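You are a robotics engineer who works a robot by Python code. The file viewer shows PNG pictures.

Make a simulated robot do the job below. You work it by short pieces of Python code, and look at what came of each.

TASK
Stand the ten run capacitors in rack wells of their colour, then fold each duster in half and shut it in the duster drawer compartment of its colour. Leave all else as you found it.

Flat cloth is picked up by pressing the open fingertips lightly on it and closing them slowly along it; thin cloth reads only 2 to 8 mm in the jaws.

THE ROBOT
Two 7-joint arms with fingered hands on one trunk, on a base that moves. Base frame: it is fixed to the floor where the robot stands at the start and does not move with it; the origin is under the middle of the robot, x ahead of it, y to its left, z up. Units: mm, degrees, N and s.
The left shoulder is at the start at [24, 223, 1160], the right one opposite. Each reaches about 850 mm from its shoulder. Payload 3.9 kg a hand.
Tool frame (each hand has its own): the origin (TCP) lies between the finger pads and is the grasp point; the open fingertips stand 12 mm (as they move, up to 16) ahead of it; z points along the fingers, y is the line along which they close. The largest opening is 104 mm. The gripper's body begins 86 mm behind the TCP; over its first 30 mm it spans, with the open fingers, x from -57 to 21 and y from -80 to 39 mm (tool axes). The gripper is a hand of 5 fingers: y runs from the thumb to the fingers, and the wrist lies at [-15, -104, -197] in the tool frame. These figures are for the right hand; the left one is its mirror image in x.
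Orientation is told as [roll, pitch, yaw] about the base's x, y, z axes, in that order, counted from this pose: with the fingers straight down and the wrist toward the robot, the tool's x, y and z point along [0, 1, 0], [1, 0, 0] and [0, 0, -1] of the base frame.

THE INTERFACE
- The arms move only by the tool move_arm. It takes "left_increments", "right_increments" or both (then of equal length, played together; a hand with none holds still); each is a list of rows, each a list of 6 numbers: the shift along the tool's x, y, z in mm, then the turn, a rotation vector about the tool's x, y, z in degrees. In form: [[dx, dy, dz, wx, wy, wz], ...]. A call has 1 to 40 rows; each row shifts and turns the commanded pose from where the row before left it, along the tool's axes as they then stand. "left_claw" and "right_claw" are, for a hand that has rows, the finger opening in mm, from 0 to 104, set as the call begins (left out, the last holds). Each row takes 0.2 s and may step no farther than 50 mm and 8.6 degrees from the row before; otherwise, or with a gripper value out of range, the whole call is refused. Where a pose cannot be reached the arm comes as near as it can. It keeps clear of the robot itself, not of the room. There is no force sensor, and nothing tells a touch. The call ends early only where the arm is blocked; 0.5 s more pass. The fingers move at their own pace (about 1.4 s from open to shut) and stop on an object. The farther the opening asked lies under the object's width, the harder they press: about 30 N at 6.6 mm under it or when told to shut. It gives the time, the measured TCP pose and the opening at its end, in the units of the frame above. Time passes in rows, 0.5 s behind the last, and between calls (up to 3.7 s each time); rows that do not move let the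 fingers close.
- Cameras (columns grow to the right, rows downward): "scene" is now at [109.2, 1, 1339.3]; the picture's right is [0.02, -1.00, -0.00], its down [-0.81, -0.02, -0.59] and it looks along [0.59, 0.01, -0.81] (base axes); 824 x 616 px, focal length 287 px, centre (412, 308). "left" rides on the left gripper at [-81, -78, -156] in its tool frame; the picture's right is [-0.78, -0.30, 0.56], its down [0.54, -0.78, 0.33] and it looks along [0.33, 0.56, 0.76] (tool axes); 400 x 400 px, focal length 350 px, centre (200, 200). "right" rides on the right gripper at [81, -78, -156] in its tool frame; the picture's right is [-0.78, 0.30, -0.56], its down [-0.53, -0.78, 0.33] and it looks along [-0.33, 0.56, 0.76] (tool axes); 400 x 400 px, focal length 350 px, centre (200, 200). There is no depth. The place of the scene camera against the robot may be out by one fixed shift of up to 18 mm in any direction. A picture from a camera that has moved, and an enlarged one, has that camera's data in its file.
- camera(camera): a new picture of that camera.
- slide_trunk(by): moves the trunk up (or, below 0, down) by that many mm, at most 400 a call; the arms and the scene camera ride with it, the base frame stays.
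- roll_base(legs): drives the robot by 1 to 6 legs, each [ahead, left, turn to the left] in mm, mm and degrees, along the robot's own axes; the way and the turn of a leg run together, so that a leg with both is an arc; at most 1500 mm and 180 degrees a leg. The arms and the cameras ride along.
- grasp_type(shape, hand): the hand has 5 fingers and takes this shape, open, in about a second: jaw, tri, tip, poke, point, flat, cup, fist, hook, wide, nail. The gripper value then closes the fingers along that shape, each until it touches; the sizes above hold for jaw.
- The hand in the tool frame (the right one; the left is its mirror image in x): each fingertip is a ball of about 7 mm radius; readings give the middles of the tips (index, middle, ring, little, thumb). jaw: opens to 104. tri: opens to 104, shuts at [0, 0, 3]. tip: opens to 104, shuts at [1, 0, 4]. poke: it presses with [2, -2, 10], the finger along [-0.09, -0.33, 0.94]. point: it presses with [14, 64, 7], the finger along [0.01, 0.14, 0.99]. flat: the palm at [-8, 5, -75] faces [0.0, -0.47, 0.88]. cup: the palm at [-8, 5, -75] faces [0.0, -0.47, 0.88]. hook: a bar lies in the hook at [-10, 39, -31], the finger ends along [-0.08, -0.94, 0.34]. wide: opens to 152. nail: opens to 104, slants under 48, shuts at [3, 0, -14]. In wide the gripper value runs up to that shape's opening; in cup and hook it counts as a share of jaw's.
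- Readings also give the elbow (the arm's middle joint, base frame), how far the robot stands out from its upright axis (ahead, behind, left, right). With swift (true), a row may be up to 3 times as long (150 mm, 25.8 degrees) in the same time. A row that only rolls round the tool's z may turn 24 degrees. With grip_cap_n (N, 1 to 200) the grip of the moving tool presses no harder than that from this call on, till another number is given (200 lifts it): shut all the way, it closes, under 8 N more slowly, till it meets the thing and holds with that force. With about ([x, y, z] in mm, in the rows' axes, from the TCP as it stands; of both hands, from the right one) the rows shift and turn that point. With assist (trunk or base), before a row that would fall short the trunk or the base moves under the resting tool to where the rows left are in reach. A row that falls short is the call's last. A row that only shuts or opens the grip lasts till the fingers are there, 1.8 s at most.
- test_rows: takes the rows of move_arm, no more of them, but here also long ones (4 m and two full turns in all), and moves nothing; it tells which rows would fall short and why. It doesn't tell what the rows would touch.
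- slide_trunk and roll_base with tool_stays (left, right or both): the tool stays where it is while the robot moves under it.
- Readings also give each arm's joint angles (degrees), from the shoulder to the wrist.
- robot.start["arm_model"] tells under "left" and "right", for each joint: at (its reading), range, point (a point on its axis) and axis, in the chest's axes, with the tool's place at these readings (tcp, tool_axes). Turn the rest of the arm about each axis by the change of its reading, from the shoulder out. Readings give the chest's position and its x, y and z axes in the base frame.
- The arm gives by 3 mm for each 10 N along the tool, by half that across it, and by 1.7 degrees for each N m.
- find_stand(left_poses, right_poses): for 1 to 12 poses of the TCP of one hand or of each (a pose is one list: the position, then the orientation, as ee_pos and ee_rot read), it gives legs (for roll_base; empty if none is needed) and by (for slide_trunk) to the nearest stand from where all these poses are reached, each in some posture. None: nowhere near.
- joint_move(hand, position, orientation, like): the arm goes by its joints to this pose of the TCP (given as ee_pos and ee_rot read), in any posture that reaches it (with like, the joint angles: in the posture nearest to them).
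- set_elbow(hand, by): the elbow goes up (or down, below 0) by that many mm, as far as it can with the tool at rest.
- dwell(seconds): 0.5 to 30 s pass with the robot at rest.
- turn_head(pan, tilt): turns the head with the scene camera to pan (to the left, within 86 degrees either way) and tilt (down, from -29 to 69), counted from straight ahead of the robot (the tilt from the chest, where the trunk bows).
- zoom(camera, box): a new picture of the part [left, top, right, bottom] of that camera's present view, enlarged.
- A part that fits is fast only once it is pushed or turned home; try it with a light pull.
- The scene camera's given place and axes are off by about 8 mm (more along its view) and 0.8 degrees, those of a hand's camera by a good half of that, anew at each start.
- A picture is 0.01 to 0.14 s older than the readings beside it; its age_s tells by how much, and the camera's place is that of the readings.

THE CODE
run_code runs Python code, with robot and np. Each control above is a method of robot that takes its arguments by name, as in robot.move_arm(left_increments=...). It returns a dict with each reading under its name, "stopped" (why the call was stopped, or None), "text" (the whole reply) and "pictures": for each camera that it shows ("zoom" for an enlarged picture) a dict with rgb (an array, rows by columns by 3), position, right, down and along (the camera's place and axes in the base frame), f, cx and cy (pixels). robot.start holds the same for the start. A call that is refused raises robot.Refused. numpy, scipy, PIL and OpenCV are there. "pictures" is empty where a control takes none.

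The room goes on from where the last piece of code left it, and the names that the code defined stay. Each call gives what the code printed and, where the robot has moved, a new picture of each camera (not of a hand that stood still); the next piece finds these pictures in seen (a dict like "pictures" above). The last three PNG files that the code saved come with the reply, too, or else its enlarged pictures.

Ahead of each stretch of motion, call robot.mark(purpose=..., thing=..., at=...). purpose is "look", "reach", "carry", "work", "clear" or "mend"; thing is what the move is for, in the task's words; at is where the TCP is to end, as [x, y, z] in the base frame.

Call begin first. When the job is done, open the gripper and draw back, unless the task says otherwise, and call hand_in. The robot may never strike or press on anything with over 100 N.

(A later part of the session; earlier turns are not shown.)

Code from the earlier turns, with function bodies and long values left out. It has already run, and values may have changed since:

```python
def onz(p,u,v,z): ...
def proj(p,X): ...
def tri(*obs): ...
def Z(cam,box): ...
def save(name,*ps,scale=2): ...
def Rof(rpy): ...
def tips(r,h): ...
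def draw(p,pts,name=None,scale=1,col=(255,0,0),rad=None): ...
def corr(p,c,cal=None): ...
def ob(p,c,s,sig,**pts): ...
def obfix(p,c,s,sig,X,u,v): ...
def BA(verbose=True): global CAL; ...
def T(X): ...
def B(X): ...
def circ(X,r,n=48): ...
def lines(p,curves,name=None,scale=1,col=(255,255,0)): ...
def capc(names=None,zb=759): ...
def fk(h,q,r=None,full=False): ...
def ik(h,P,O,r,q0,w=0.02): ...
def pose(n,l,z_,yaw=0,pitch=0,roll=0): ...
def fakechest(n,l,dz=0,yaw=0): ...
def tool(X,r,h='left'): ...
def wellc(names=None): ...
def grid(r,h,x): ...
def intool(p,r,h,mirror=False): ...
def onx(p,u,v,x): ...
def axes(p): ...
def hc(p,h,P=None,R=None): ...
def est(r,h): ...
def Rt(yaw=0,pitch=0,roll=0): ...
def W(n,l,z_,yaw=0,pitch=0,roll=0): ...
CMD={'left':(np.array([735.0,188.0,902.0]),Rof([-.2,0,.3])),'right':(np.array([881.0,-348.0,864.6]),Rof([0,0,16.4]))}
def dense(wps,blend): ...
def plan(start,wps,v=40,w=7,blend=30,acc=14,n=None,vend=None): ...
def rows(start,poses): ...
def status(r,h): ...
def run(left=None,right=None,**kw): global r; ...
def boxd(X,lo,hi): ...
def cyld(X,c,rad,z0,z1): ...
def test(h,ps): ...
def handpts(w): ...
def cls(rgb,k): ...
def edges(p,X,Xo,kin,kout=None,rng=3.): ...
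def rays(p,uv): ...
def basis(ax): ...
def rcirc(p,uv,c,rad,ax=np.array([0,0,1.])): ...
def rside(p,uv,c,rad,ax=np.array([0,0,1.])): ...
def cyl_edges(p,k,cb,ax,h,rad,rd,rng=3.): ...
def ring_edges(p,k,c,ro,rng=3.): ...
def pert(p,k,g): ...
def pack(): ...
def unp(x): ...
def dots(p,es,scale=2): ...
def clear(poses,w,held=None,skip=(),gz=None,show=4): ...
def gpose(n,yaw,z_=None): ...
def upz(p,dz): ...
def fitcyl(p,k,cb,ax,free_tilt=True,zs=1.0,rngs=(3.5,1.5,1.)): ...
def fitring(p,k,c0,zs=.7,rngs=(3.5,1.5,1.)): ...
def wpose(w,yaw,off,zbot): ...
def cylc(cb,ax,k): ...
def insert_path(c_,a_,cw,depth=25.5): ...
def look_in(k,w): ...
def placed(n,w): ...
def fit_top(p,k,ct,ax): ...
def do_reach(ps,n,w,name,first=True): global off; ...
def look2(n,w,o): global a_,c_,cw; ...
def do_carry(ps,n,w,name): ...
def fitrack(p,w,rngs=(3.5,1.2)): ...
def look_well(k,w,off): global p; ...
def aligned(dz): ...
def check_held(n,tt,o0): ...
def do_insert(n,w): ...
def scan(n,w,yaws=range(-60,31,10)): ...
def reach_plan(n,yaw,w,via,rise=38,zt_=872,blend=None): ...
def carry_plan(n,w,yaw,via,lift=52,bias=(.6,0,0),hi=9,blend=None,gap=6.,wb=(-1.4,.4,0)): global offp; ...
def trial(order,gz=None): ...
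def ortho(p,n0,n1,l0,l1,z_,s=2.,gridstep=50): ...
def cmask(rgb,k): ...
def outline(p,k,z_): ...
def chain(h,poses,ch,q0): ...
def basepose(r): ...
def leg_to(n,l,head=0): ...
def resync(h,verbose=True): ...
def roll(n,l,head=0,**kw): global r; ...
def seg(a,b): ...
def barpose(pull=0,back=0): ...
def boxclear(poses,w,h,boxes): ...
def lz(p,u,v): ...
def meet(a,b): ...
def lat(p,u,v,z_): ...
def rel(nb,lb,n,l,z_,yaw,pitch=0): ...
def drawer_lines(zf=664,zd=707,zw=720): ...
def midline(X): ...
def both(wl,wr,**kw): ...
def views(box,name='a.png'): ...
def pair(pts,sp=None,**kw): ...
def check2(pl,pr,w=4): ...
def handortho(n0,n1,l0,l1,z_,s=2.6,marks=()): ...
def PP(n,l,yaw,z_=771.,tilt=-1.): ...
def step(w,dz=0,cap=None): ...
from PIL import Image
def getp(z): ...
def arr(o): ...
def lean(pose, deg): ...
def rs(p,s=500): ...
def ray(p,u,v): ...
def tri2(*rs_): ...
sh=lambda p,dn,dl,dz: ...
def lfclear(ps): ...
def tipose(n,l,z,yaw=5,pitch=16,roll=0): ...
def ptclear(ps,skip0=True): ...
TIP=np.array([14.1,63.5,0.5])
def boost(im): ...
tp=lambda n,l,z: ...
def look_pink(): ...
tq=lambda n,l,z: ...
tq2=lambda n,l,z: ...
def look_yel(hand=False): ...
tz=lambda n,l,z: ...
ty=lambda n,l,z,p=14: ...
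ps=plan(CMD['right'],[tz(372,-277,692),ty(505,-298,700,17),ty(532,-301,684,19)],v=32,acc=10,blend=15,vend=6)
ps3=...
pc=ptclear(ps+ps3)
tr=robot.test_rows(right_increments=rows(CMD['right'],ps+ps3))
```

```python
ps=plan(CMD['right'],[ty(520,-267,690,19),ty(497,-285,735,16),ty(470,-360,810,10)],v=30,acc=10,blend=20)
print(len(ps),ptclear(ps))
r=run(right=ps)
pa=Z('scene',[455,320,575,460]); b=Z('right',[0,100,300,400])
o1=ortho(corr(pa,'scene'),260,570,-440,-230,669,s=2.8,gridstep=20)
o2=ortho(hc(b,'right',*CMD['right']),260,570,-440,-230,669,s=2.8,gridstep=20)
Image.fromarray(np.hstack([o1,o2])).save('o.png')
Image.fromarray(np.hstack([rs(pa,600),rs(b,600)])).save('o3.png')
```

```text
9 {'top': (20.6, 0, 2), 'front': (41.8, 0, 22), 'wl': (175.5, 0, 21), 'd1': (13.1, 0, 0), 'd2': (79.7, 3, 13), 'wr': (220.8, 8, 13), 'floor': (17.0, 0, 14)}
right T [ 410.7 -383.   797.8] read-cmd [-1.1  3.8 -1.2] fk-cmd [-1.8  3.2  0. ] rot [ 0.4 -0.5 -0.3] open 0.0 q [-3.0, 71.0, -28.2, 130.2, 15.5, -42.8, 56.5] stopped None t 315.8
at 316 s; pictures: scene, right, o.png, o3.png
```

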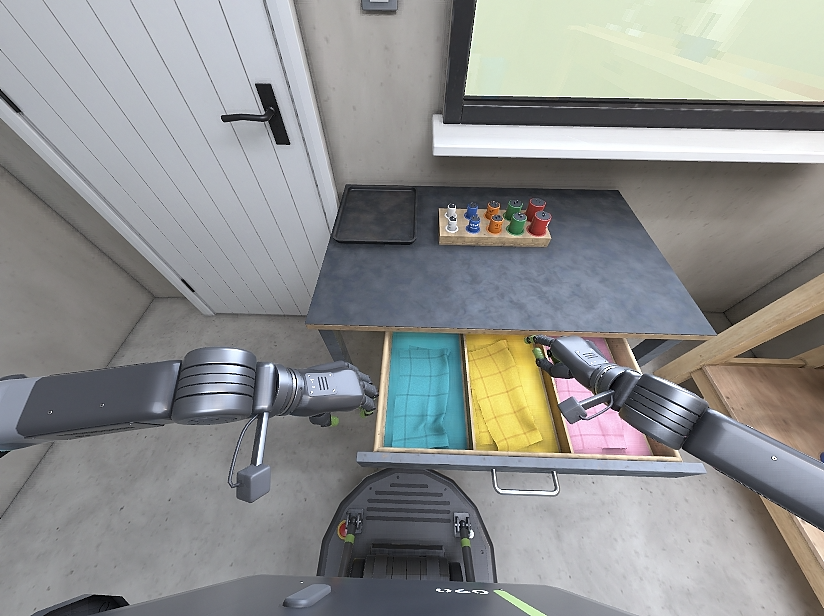

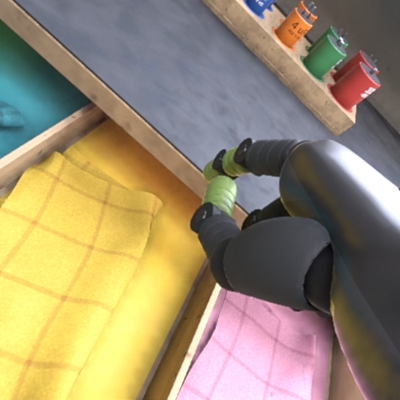

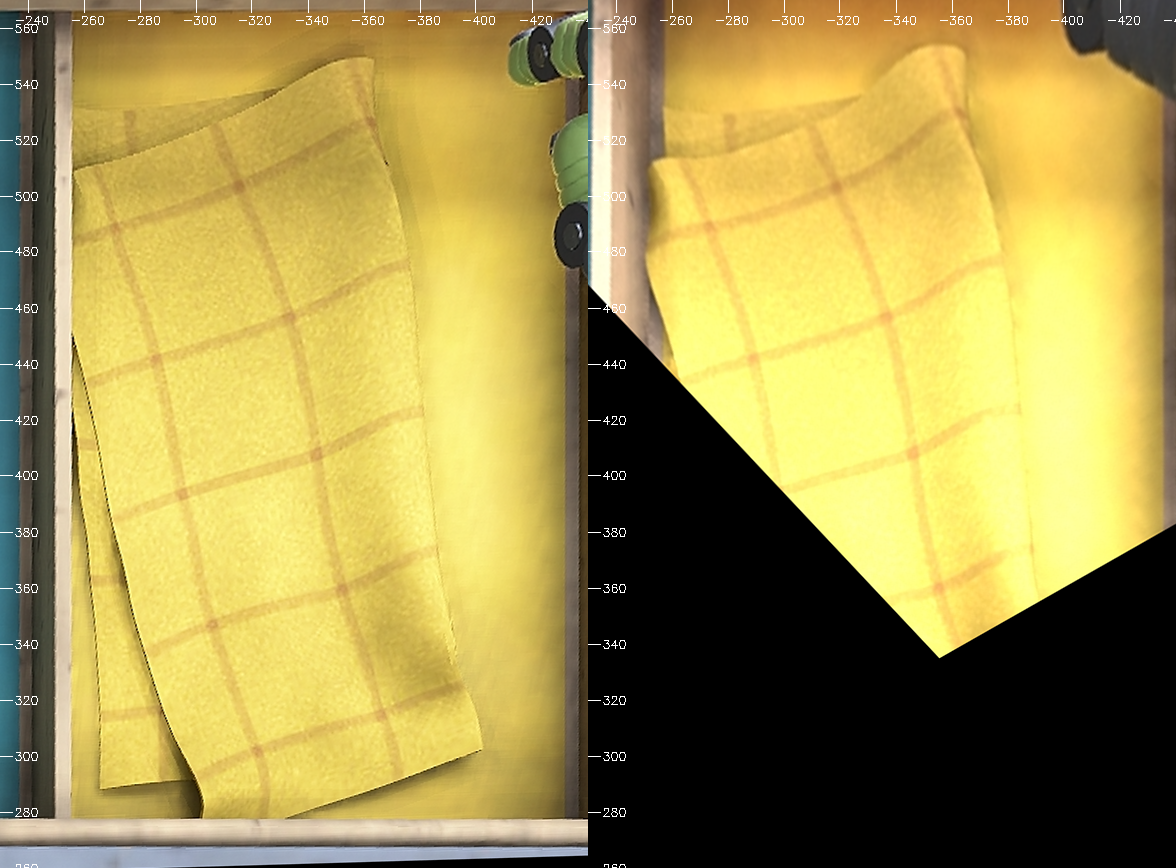

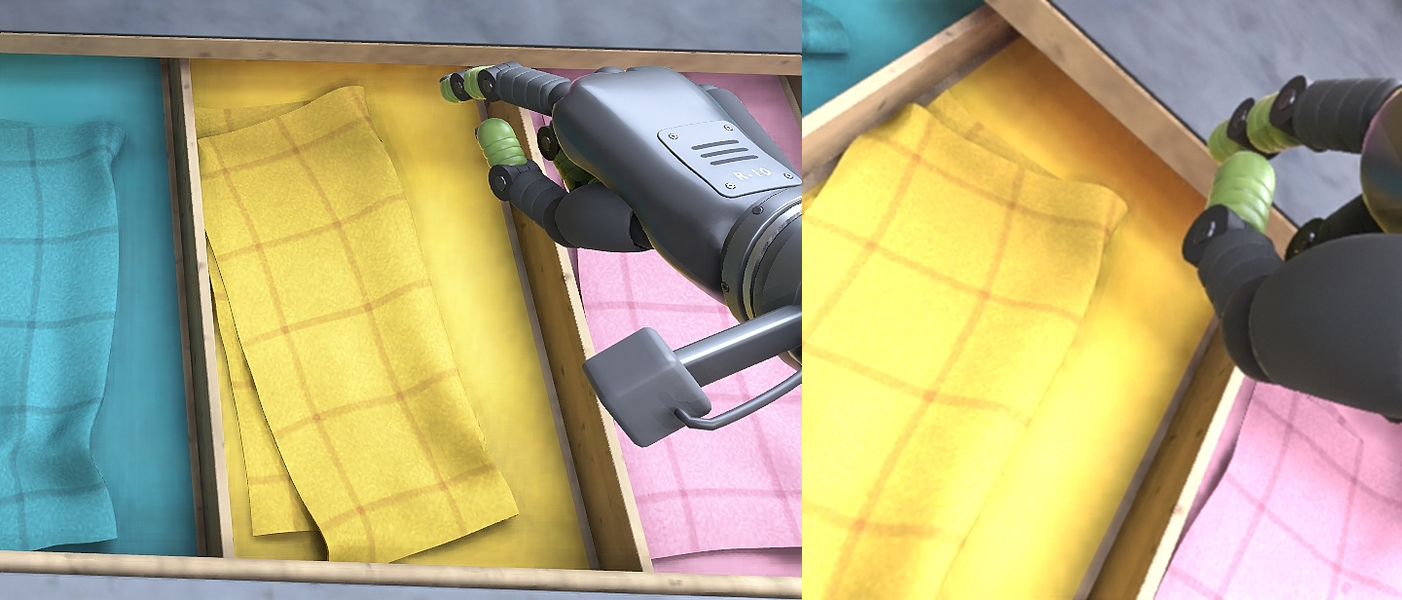

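```python
def tw(n,l,z,yaw=80,pitch=2,ln=-20):
    R=lean(W(0,0,0,yaw,-pitch,0),ln)[1]
    return (B(np.array([n,l,z],float))-R@TIP,R)
for yaw,pitch,ln in [(80,2,-20),(70,0,-24),(88,2,-16),(60,0,-30)]:
    f=lambda n,l,z: tw(n,l,z,yaw,pitch,ln)
    ps=plan(CMD['right'],[f(300,-320,760),f(284,-319,700),f(281,-319,686)],v=34,acc=10,blend=25,vend=6,w=8)
    ps3=[f(281,-319,677),f(281,-319,673),f(282,-314,673),f(283,-306,673),f(284,-298,673),f(285,-290,673),f(286,-283,673)]
    print(yaw,pitch,ln,len(ps),ptclear(ps+ps3))
    print(robot.test_rows(right_increments=rows(CMD['right'],ps+ps3))['text'][:260])
pa=Z('scene',[470,425,550,460])
Image.fromarray(ortho(corr(pa,'scene'),260,340,-410,-240,669,s=6,gridstep=10)).save('o.png')
```

```text
80 2 -20 16 {'top': (71.6, 0, 0), 'front': (-0.9, 15, 16), 'wl': (225.5, 22, 0), 'd1': (30.5, 22, 0), 'd2': (21.7, 17, 17), 'wr': (143.5, 17, 22), 'floor': (20.0, 17, 13)}
every row is in reach
right fingertips at the last pose, as now bent (base frame): [[356.0, -185.0, 672.0], [405.0, -248.0, 719.0], [422.0, -249.0, 720.0], [435.0, -247.0, 719.0], [365.0, -215.0, 699.0]]
70 0 -24 15 {'top': (71.9, 0, 0), 'front': (-8.0, 16, 17), 'wl': (225.4, 21, 0), 'd1': (30.4, 21, 0), 'd2': (25.4, 15, 13), 'wr': (158.7, 16, 22), 'floor': (22.1, 16, 11)}
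every row is in reach
right fingertips at the last pose, as now bent (base frame): [[356.0, -185.0, 672.0], [398.0, -249.0, 725.0], [415.0, -252.0, 724.0], [427.0, -252.0, 724.0], [362.0, -212.0, 702.0]]
88 2 -16 17 {'top': (71.4, 0, 0), 'front': (3.8, 18, 16), 'wl': (225.5, 23, 0), 'd1': (30.5, 23, 0), 'd2': (18.6, 18, 17), 'wr': (142.7, 18, 22), 'floor': (20.9, 23, 14)}
every row is in reach
right fingertips at the last pose, as now bent (base frame): [[357.0, -185.0, 672.0], [411.0, -244.0, 718.0], [428.0, -242.0, 720.0], [441.0, -239.0, 720.0], [368.0, -215.0, 698.0]]
60 0 -30 14 {'top': (72.2, 0, 0), 'front': (-7.8, 15, 16), 'wl': (225.3, 20, 0), 'd1': (30.3, 20, 0), 'd2': (21.1, 14, 13), 'wr': (169.6, 15, 22), 'floor': (22.1, 20, 12)}
every row is in reach
right fingertips at the last pose, as now bent (base frame): [[356.0, -185.0, 672.0], [392.0, -249.0, 728.0], [408.0, -255.0, 727.0], [420.0, -257.0, 726.0], [360.0, -210.0, 705.0]]
at 316 s; pictures: scene, o.png
```

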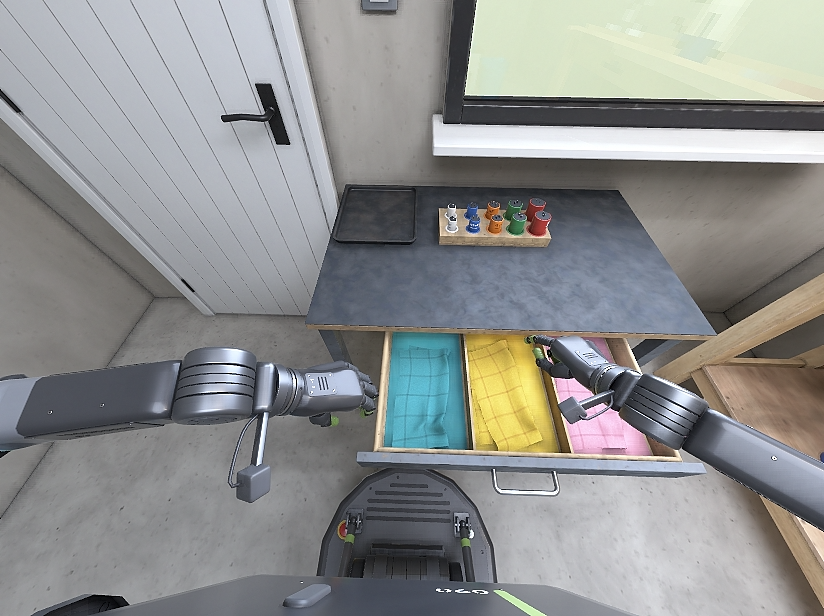

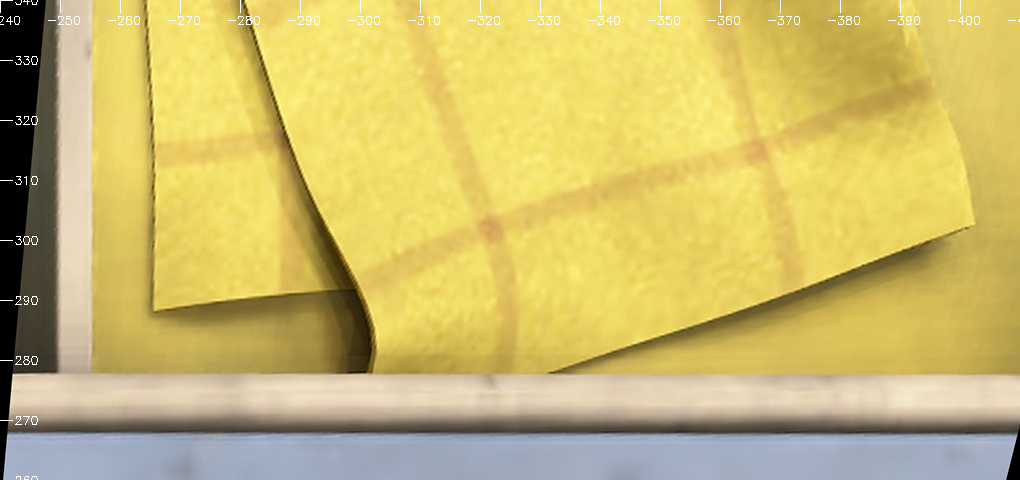

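```python
f=lambda n,l,z: tw(n,l,z,100,0,-16)
ps=plan(CMD['right'],[f(305,-320,760),f(287,-319,700),f(283,-319,686)],v=34,acc=10,blend=25,vend=6,w=8.3)
ps3=[f(283,-319,677),f(283,-319,673),f(283.5,-314,673),f(284.5,-306,673),f(285.5,-298,673),f(286.5,-290,673),f(287,-283,673)]
pc=ptclear(ps+ps3); print(len(ps),pc)
tr=robot.test_rows(right_increments=rows(CMD['right'],ps+ps3)); print(tr['text'][:300])
if min(v[0] for v in pc.values())>6.5 and 'every row is in reach' in tr['text']:
    robot.mark(purpose='mend',thing='yellow duster',at=[float(x) for x in ps3[-1][0]])
    r=run(right=ps+ps3)
    print(r['right_fingertips'][0],np.round(T(tips(r,'right')[0]),1))
    look_yel(False)
```

```text
18 {'top': (71.0, 0, 0), 'front': (7.5, 19, 0), 'wl': (225.5, 24, 0), 'd1': (30.5, 24, 0), 'd2': (20.2, 19, 17), 'wr': (151.6, 19, 22), 'floor': (19.4, 19, 14)}
every row is in reach
right fingertips at the last pose, as now bent (base frame): [[358.0, -185.0, 672.0], [423.0, -232.0, 717.0], [440.0, -227.0, 718.0], [451.0, -221.0, 719.0], [375.0, -212.0, 697.0]]
right T [ 312.4 -340.2  667.4] read-cmd [1.3 2.9 0.8] fk-cmd [0.5 4.  1.7] rot [0.8 0.2 0.2] open 0.0 q [27.4, 52.8, -57.7, 91.1, 99.3, -69.6, -78.0] stopped None t 321.2
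[14.5, 63.0, 0.6] [ 287.7 -280.9  674.6]
at 321 s; pictures: scene, right, o.png
```

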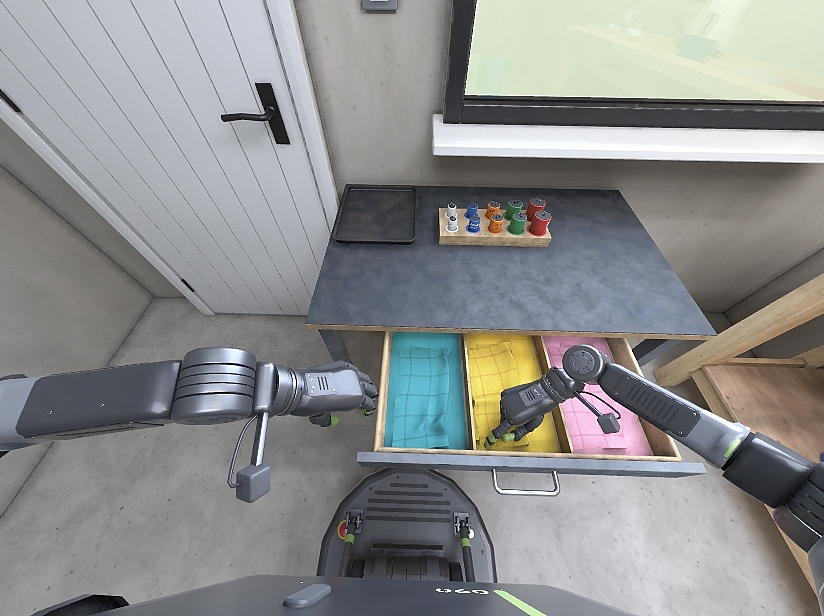

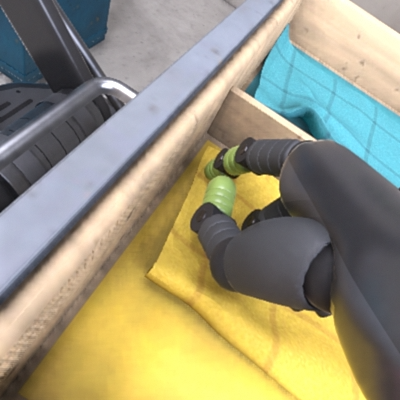

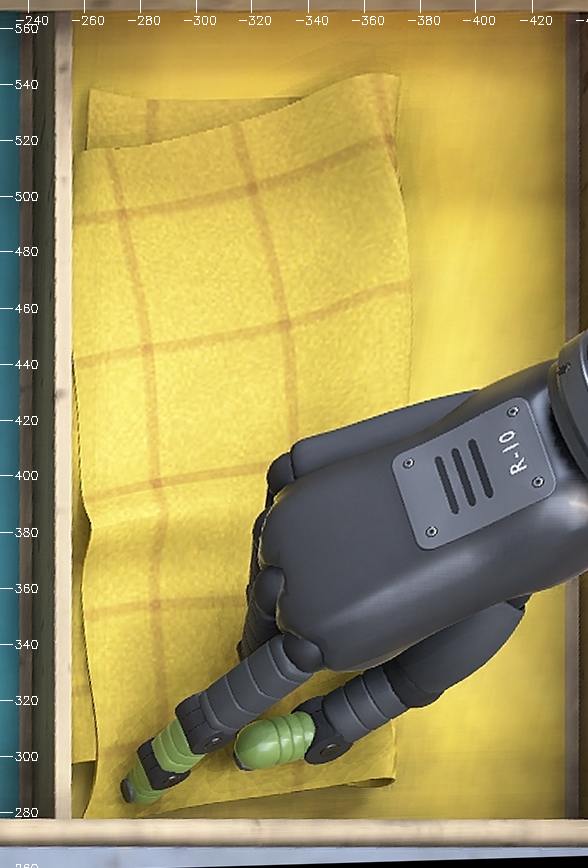

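```python
tk=lambda n,l,z,p=21: tipose(n,l,z,yaw=6,pitch=p,roll=-4)
f=lambda n,l,z: tw(n,l,z,100,0,-16)
ps=plan(CMD['right'],[f(291,-284,695),f(305,-295,752),tk(490,-505,752,16),tk(522,-515,700),tk(539,-516,684)],v=38,acc=10,blend=25,vend=6,w=8.3)
ps3=[tk(540,-516,676),tk(540,-516,672.5),tk(540,-511,672.5),tk(539.5,-502,672.5),tk(539,-492,672.5),tk(538.5,-482,672.5),tk(538,-473,672.5),tk(537.5,-467,672.5)]
pc=ptclear(ps); print(len(ps),pc); print(ptclear(ps3))
tr=robot.test_rows(right_increments=rows(CMD['right'],ps+ps3)); print(tr['text'][:300])
if min(v[0] for v in pc.values())>6.5 and 'every row is in reach' in tr['text']:
    robot.mark(purpose='mend',thing='pink duster',at=[float(x) for x in ps3[-1][0]])
    r=run(right=ps)
    print(r['right_fingertips'][0],np.round(T(tips(r,'right')[0]),1))
    look_yel(False)
    pa=Z('scene',[545,325,615,372])
    Image.fromarray(ortho(corr(pa,'scene'),480,570,-600,-450,668,s=6,gridstep=10)).save('o2.png')
```

```text
22 {'top': (7.4, 21, 2), 'front': (12.9, 0, 0), 'wl': (225.9, 0, 0), 'd1': (30.9, 0, 0), 'd2': (34.5, 12, 0), 'wr': (43.8, 21, 13), 'floor': (22.3, 21, 14)}
{'top': (11.3, 0, 3), 'front': (30.5, 7, 22), 'wl': (331.9, 7, 21), 'd1': (143.7, 7, 21), 'd2': (12.2, 7, 16), 'wr': (43.4, 1, 19), 'floor': (10.8, 7, 14)}
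every row is in reach
right fingertips at the last pose, as now bent (base frame): [[650.0, -286.0, 671.0], [578.0, -337.0, 700.0], [579.0, -354.0, 706.0], [582.0, -365.0, 710.0], [611.0, -296.0, 685.0]]
right T [ 480.3 -534.4  660.4] read-cmd [-0.7  1.8 -2.2] fk-cmd [-0.8  2.9 -0.1] rot [ 0.3 -0.2 -0.1] open 95.6 q [-8.2, 49.0, -14.9, 87.5, 13.0, -9.5, 32.4] stopped None t 326.4
[13.6, 62.4, 0.9] [ 537.4 -515.   681.4]
at 326 s; pictures: scene, right, o.png, o2.png
```

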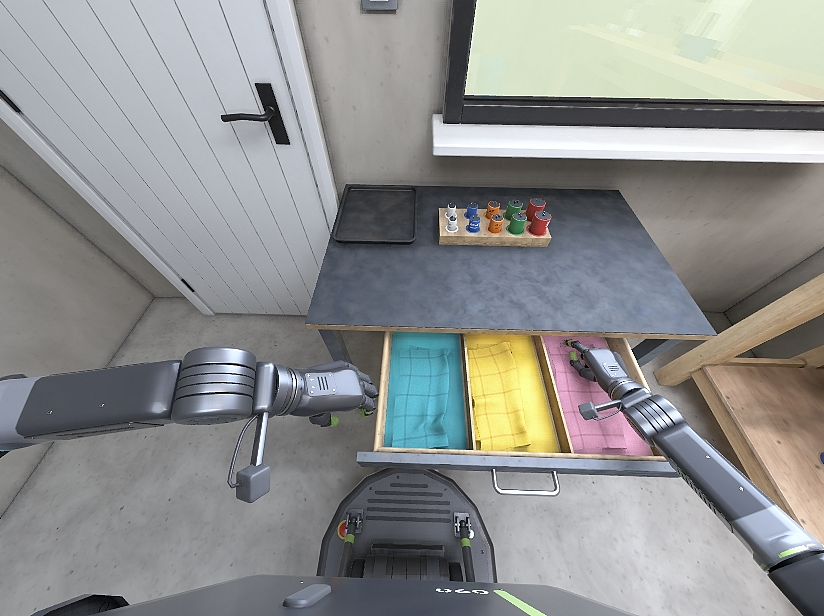

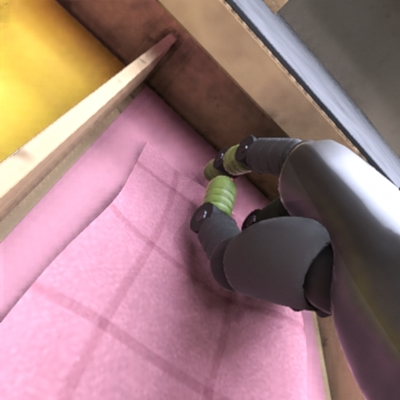

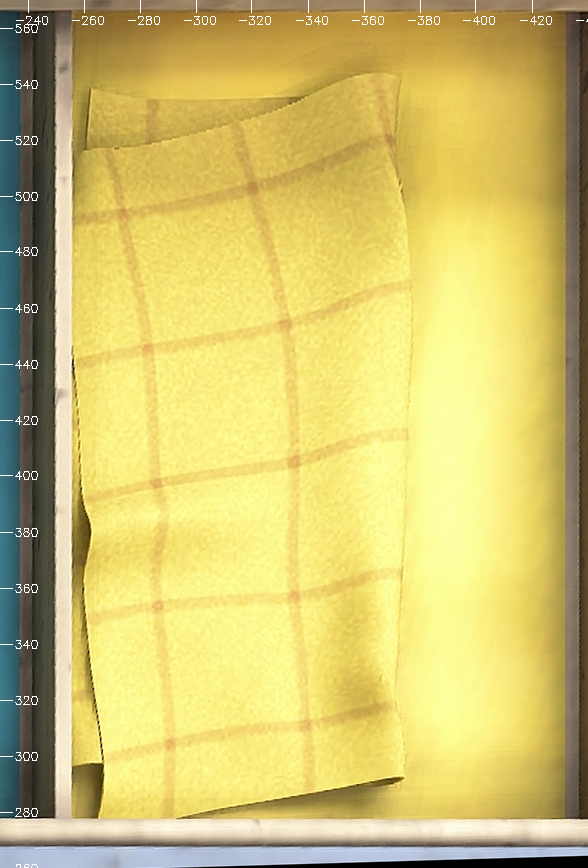

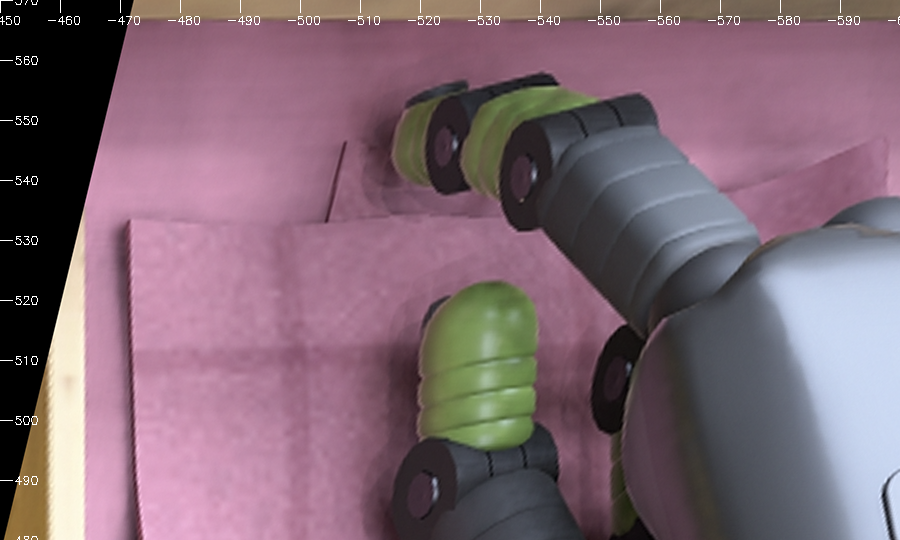

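```python
ps3=[tk(540,-514.5,677),tk(540,-514.5,672.5),tk(540,-510,672.5),tk(539.5,-501,672.5),tk(539,-491,672.5),tk(538.5,-481,672.5),tk(538,-473,672.5),tk(537.5,-467,672.5)]
r=run(right=ps3)
print(r['right_fingertips'][0],np.round(T(tips(r,'right')[0]),1))
look_pink()
```

```text
right T [ 480.2 -485.1  652.6] read-cmd [0.7 2.1 1.5] fk-cmd [1.1 2.6 2.9] rot [ 0.7 -0.9 -0. ] open 95.6 q [-8.9, 40.4, -12.4, 90.9, 7.2, -14.2, 29.7] stopped None t 328.3
[13.6, 62.4, 0.9] [ 537.  -465.7  674.4]
at 328 s; pictures: scene, right, o.png, o3.png
```

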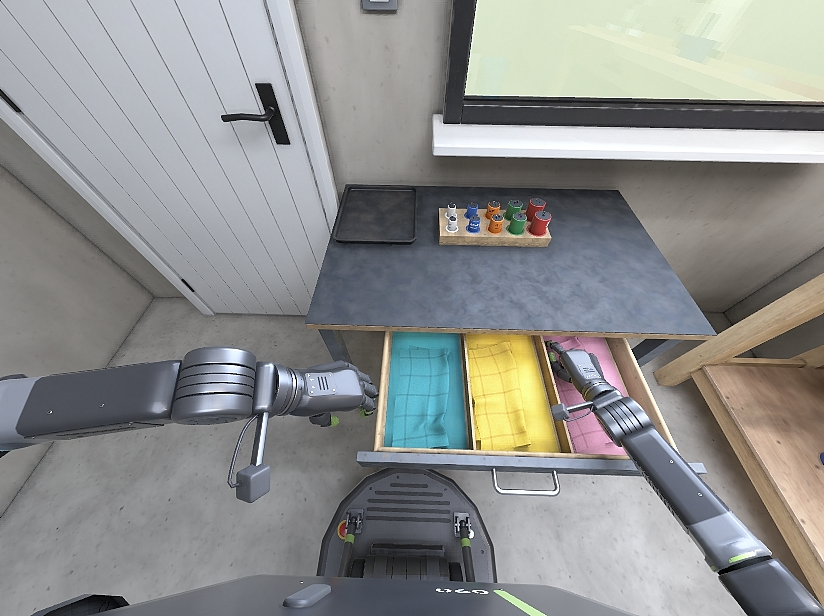

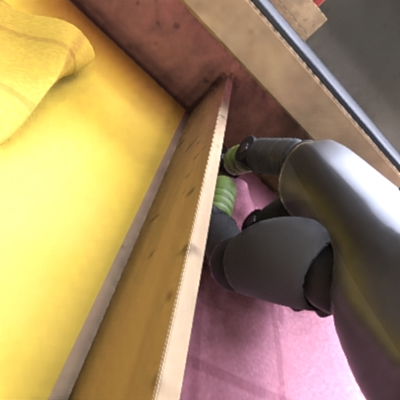

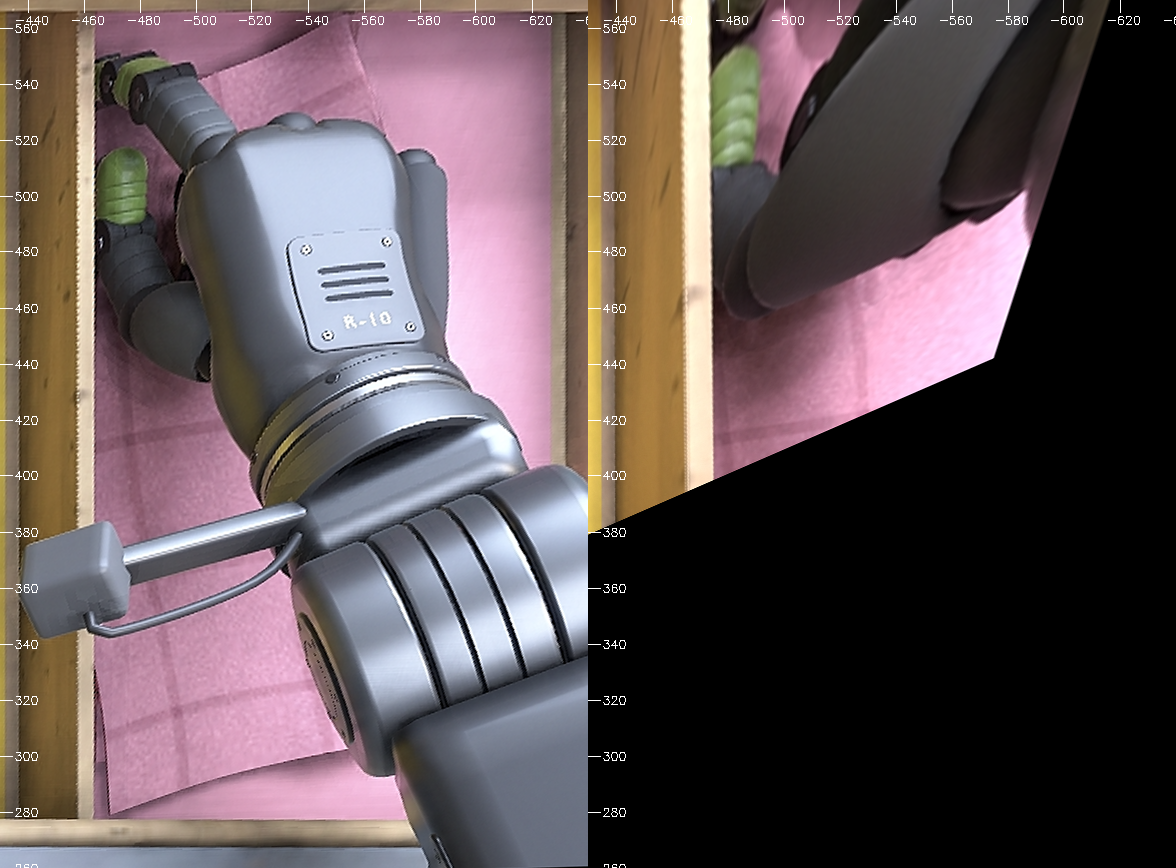

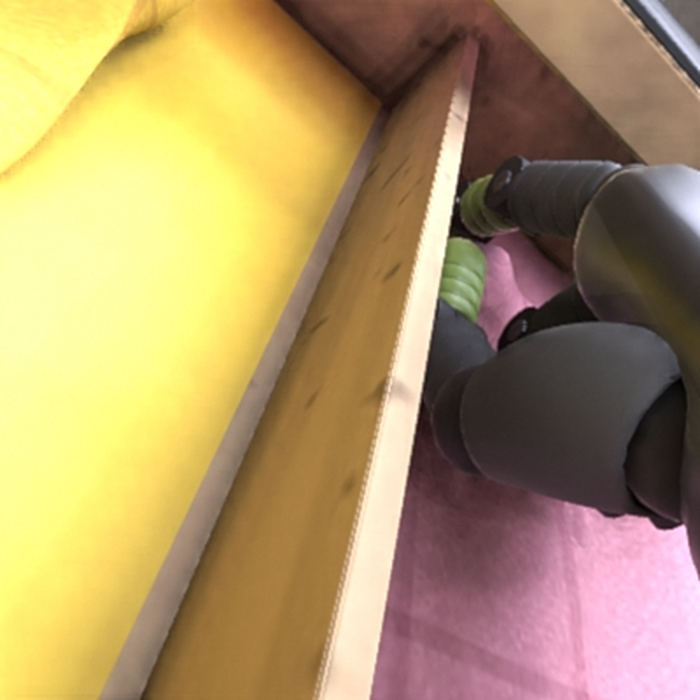

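```python
robot.mark(purpose='clear',thing='pink duster',at=[float(x) for x in tipose(470,-540,810,5,12)[0]])
ps=plan(CMD['right'],[tk(531,-469,689,21),tk(503,-480,735,18),tipose(470,-540,810,5,12)],v=30,acc=10,blend=20)
print(len(ps),ptclear(ps))
r=run(right=ps)
pa=Z('scene',[540,320,690,465]); b=Z('right',[0,100,320,400])
o1=ortho(corr(pa,'scene'),260,580,-640,-430,669,s=2.8,gridstep=20)
o2=ortho(hc(b,'right',*CMD['right']),260,580,-640,-430,669,s=2.8,gridstep=20)
Image.fromarray(np.hstack([o1,o2])).save('o.png')
Image.fromarray(np.hstack([rs(pa,600),rs(b,600)])).save('o3.png')
```

```text
9 {'top': (13.7, 0, 2), 'front': (34.7, 0, 22), 'wl': (333.6, 0, 21), 'd1': (146.8, 0, 21), 'd2': (13.1, 0, 16), 'wr': (83.5, 4, 13), 'floor': (17.4, 0, 14)}
right T [ 406.8 -557.7  793.9] read-cmd [-2.4  1.8 -3.4] fk-cmd [-2.8  1.6 -0.6] rot [ 0.5 -0.4 -0.2] open 95.6 q [-54.2, 72.8, 26.0, 114.4, 36.6, -19.3, 36.9] stopped None t 330.5
at 331 s; pictures: scene, right, o.png, o3.png
```

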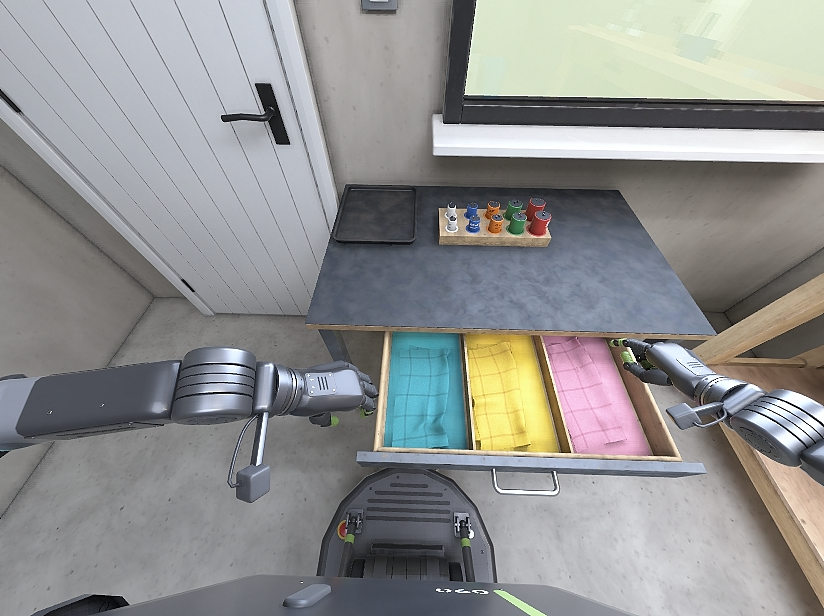

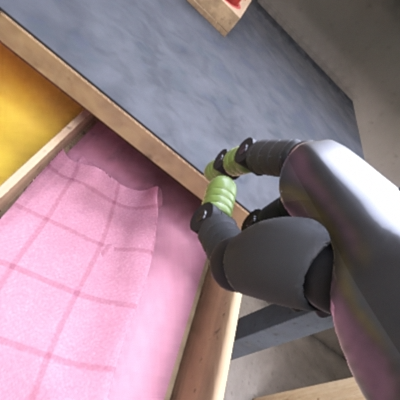

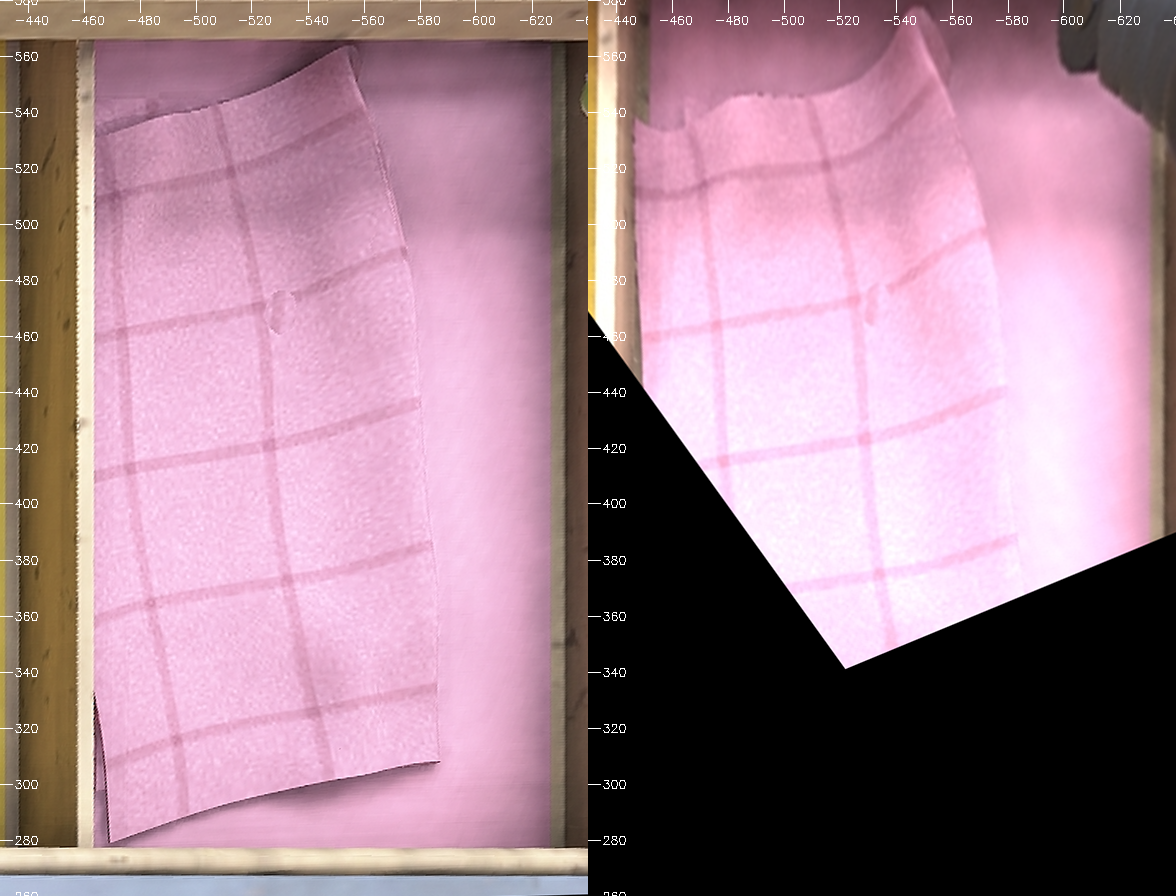

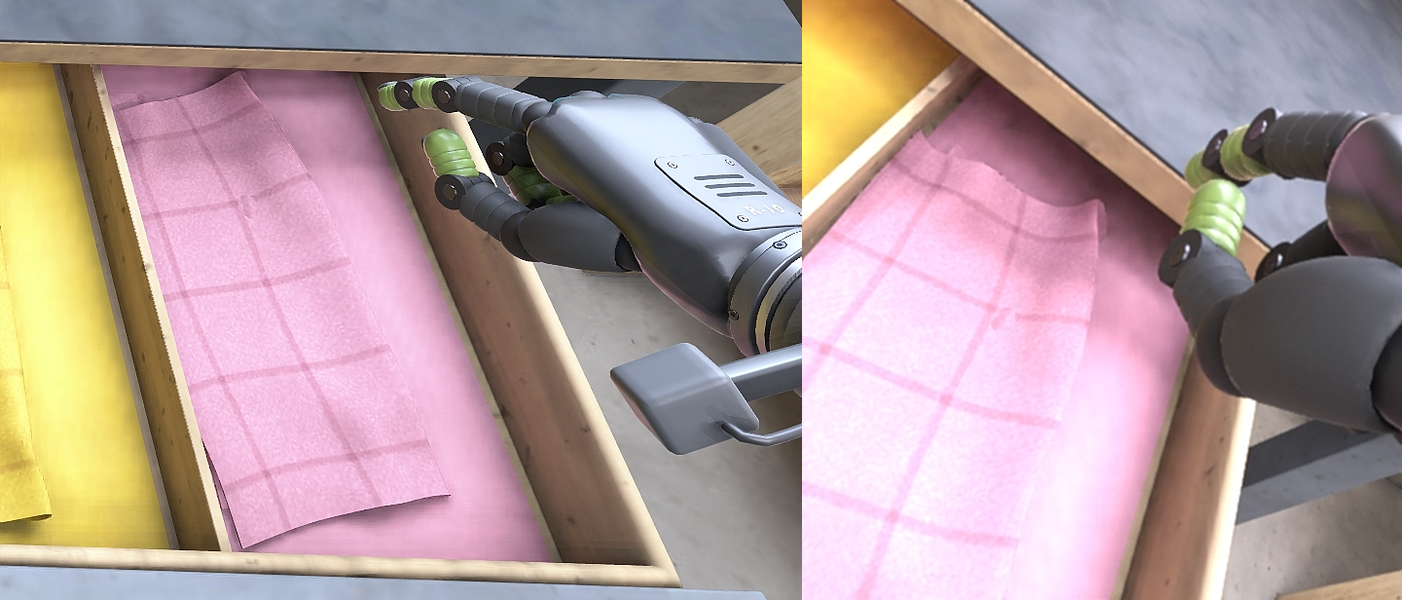

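```python
pa=Z('scene',[350,315,710,505]); Image.fromarray(pa['rgb']).save('o2.png')
pc_=corr(pa,'scene')
Image.fromarray(ortho(pc_,170,290,-480,-230,689.5,s=3.5,gridstep=20)).save('o.png')
tpush=lambda n,z=690,l=-462,p=46: tipose(n,l,z,yaw=5,pitch=p,roll=0)
ps=plan(CMD['right'],[tpush(215,805,-475,40),tpush(205,730),tpush(214,692)],v=42,acc=11,blend=45,vend=10)
pc=ptclear(ps); print(len(ps),pc)
ns=np.cumsum([9,9,11,14,18,20,21,22,22,22,22,22,21,19,17,15,12,9,7,5,4,3])+214
print(ns)
ps3=[tpush(float(n)) for n in ns]
print({k:v for k,v in ptclear(ps3).items() if k=='top'})
tr=robot.test_rows(right_increments=rows(CMD['right'],ps+ps3)); print(tr['text'][:400])
```

```text
13 {'top': (75.8, 0, 0), 'front': (21.4, 12, 0), 'wl': (407.1, 12, 0), 'd1': (215.5, 12, 0), 'd2': (52.6, 12, 0), 'wr': (103.0, 4, 13), 'floor': (79.7, 12, 1)}
[223 232 243 257 275 295 316 338 360 382 404 426 447 466 483 498 510 519 526 531 535 538]
{'top': (25.8, 21, 1)}
every row is in reach
right fingertips at the last pose, as now bent (base frame): [[648.0, -282.0, 688.0], [574.0, -336.0, 677.0], [574.0, -353.0, 679.0], [576.0, -365.0, 682.0], [608.0, -293.0, 684.0]]
at 331 s; pictures: scene, o2.png, o.png
```

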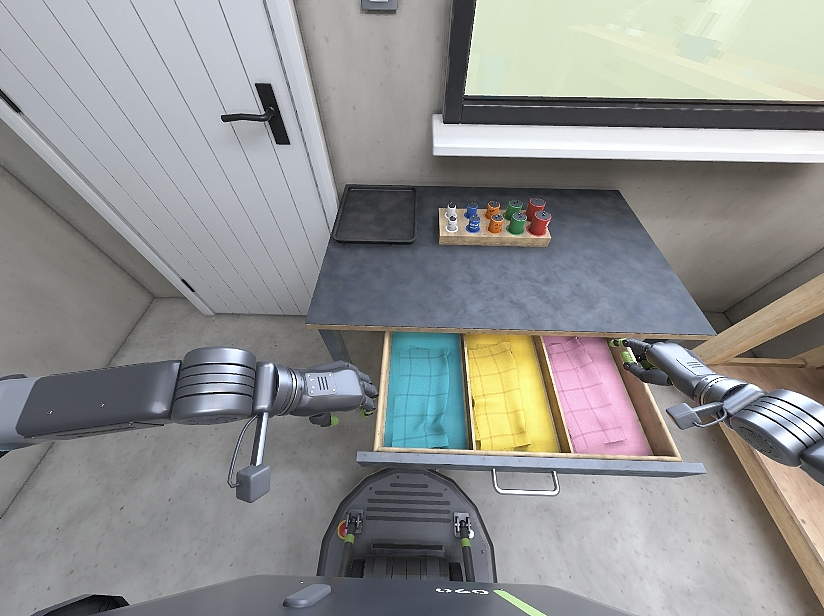

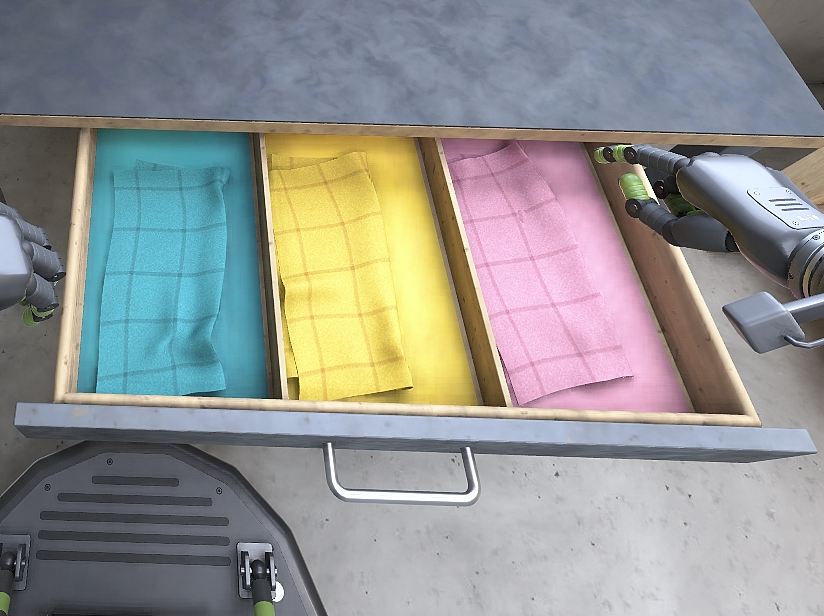

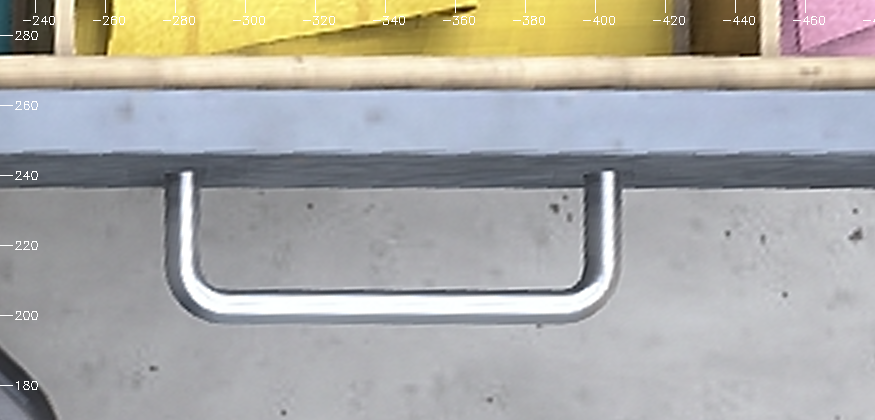

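```python
robot.mark(purpose='reach',thing='duster drawer',at=[float(x) for x in ps[-1][0]])
r=run(right=ps)
if not r['stopped'] and 'out of reach' not in r['text']:
    ns2=[221,228,236,247,262,280,300,321,343,365,387,409,430,450,468,484,498,510,519,526,531,535,538]
    ps3=[tpush(float(n)) for n in ns2]
    robot.mark(purpose='work',thing='duster drawer',at=[float(x) for x in ps3[-1][0]])
    r=run(right=ps3)
print(r['right_fingertips'][0],np.round(T(tips(r,'right')[0]),1))
pa=Z('scene',[350,290,660,420]); Image.fromarray(pa['rgb']).save('o2.png')
Image.fromarray(ortho(corr(pa,'scene'),470,590,-480,-230,689.5,s=3.5,gridstep=20)).save('o.png')
```

```text
right T [ 170.7 -477.2  643.8] read-cmd [-0.3  2.7 -2.9] fk-cmd [-1.9  3.1 -1.6] rot [ 0.1 -0.2 -0.3] open 95.6 q [-46.1, 2.0, 30.6, 83.0, -30.2, 58.6, 40.1] stopped None t 335.6
right T [ 490.1 -478.6  644.6] read-cmd [-4.9  1.3 -0.1] fk-cmd [-3.9  2.1  0.7] rot [ 0.4 -1.  -0. ] open 95.6 q [-7.7, 15.8, 11.2, 71.2, -32.3, 28.5, 45.5] stopped None t 340.6
[13.9, 62.3, -0.1] [ 531.  -461.1  690.3]
at 341 s; pictures: scene, right, o2.png, o.png
```

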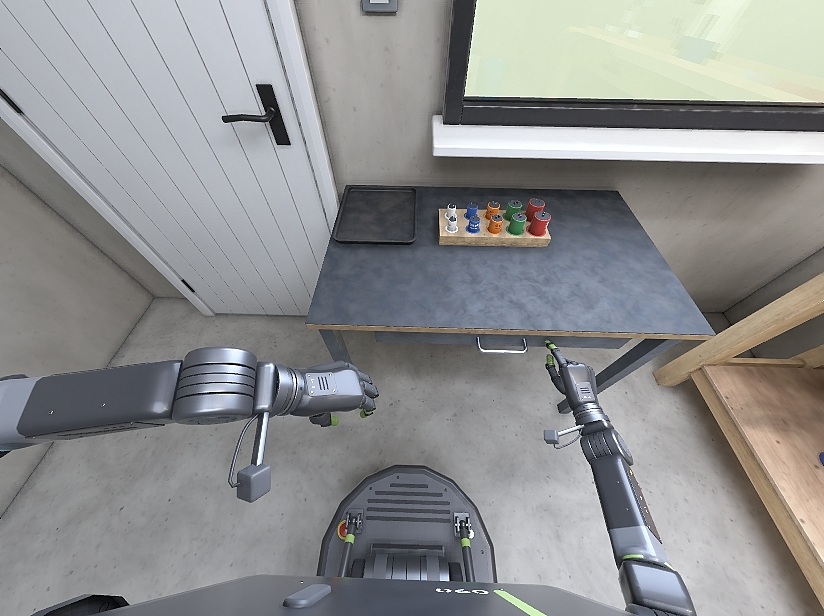

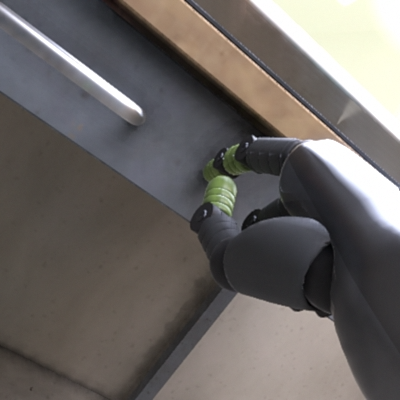

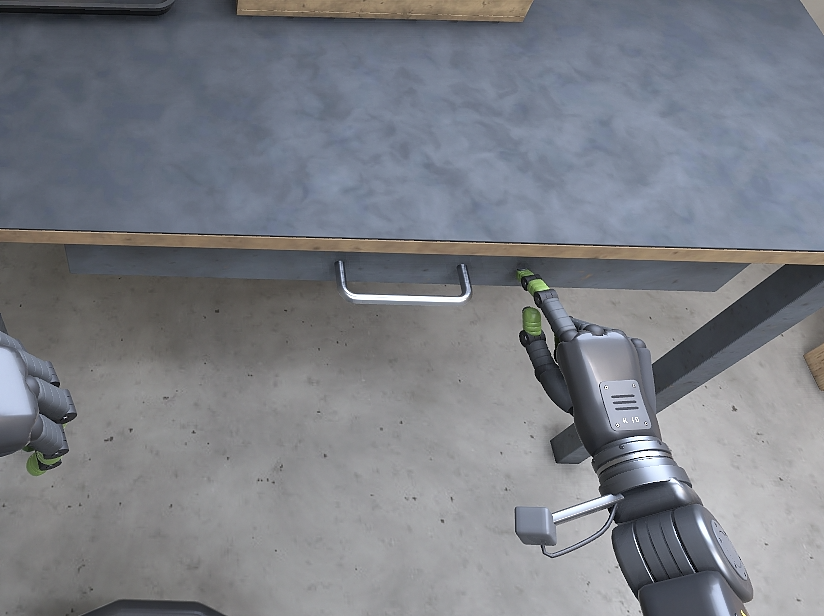

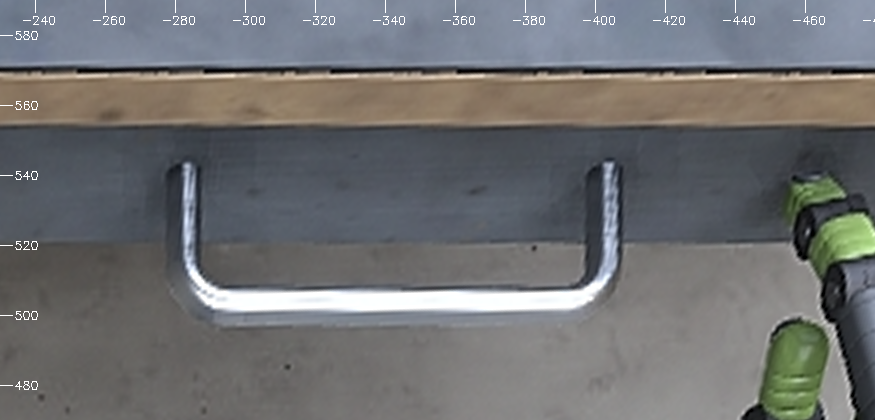

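```python
ps=plan(CMD['right'],[tpush(500),tpush(385,720,-455,42)],v=30,acc=9,blend=20)
robot.mark(purpose='clear',thing='duster drawer',at=[float(x) for x in ps[-1][0]])
r=run(right=ps)
r=robot.grasp_type(shape='jaw',hand='right')
print(r['right_opening'],r['left_opening'],r['right_shape'])
pa=Z('scene',[440,310,580,380])
Image.fromarray(ortho(corr(pa,'scene'),470,590,-460,-240,689.5,s=3.5,gridstep=20)).save('o.png')
pb=Z('scene',[428,180,562,262]); Image.fromarray(pb['rgb']).save('o2.png')
```

```text
right T [ 339.3 -469.6  676.3] read-cmd [ 0.4  3.6 -1.6] fk-cmd [-1.2  2.7  0.8] rot [ 0.1 -0.2 -0.3] open 95.6 q [-36.0, 14.2, 17.2, 97.4, -32.3, 25.2, 49.7] stopped None t 342.8
91.9 35.8 jaw
at 344 s; pictures: scene, right, o.png, o2.png
```

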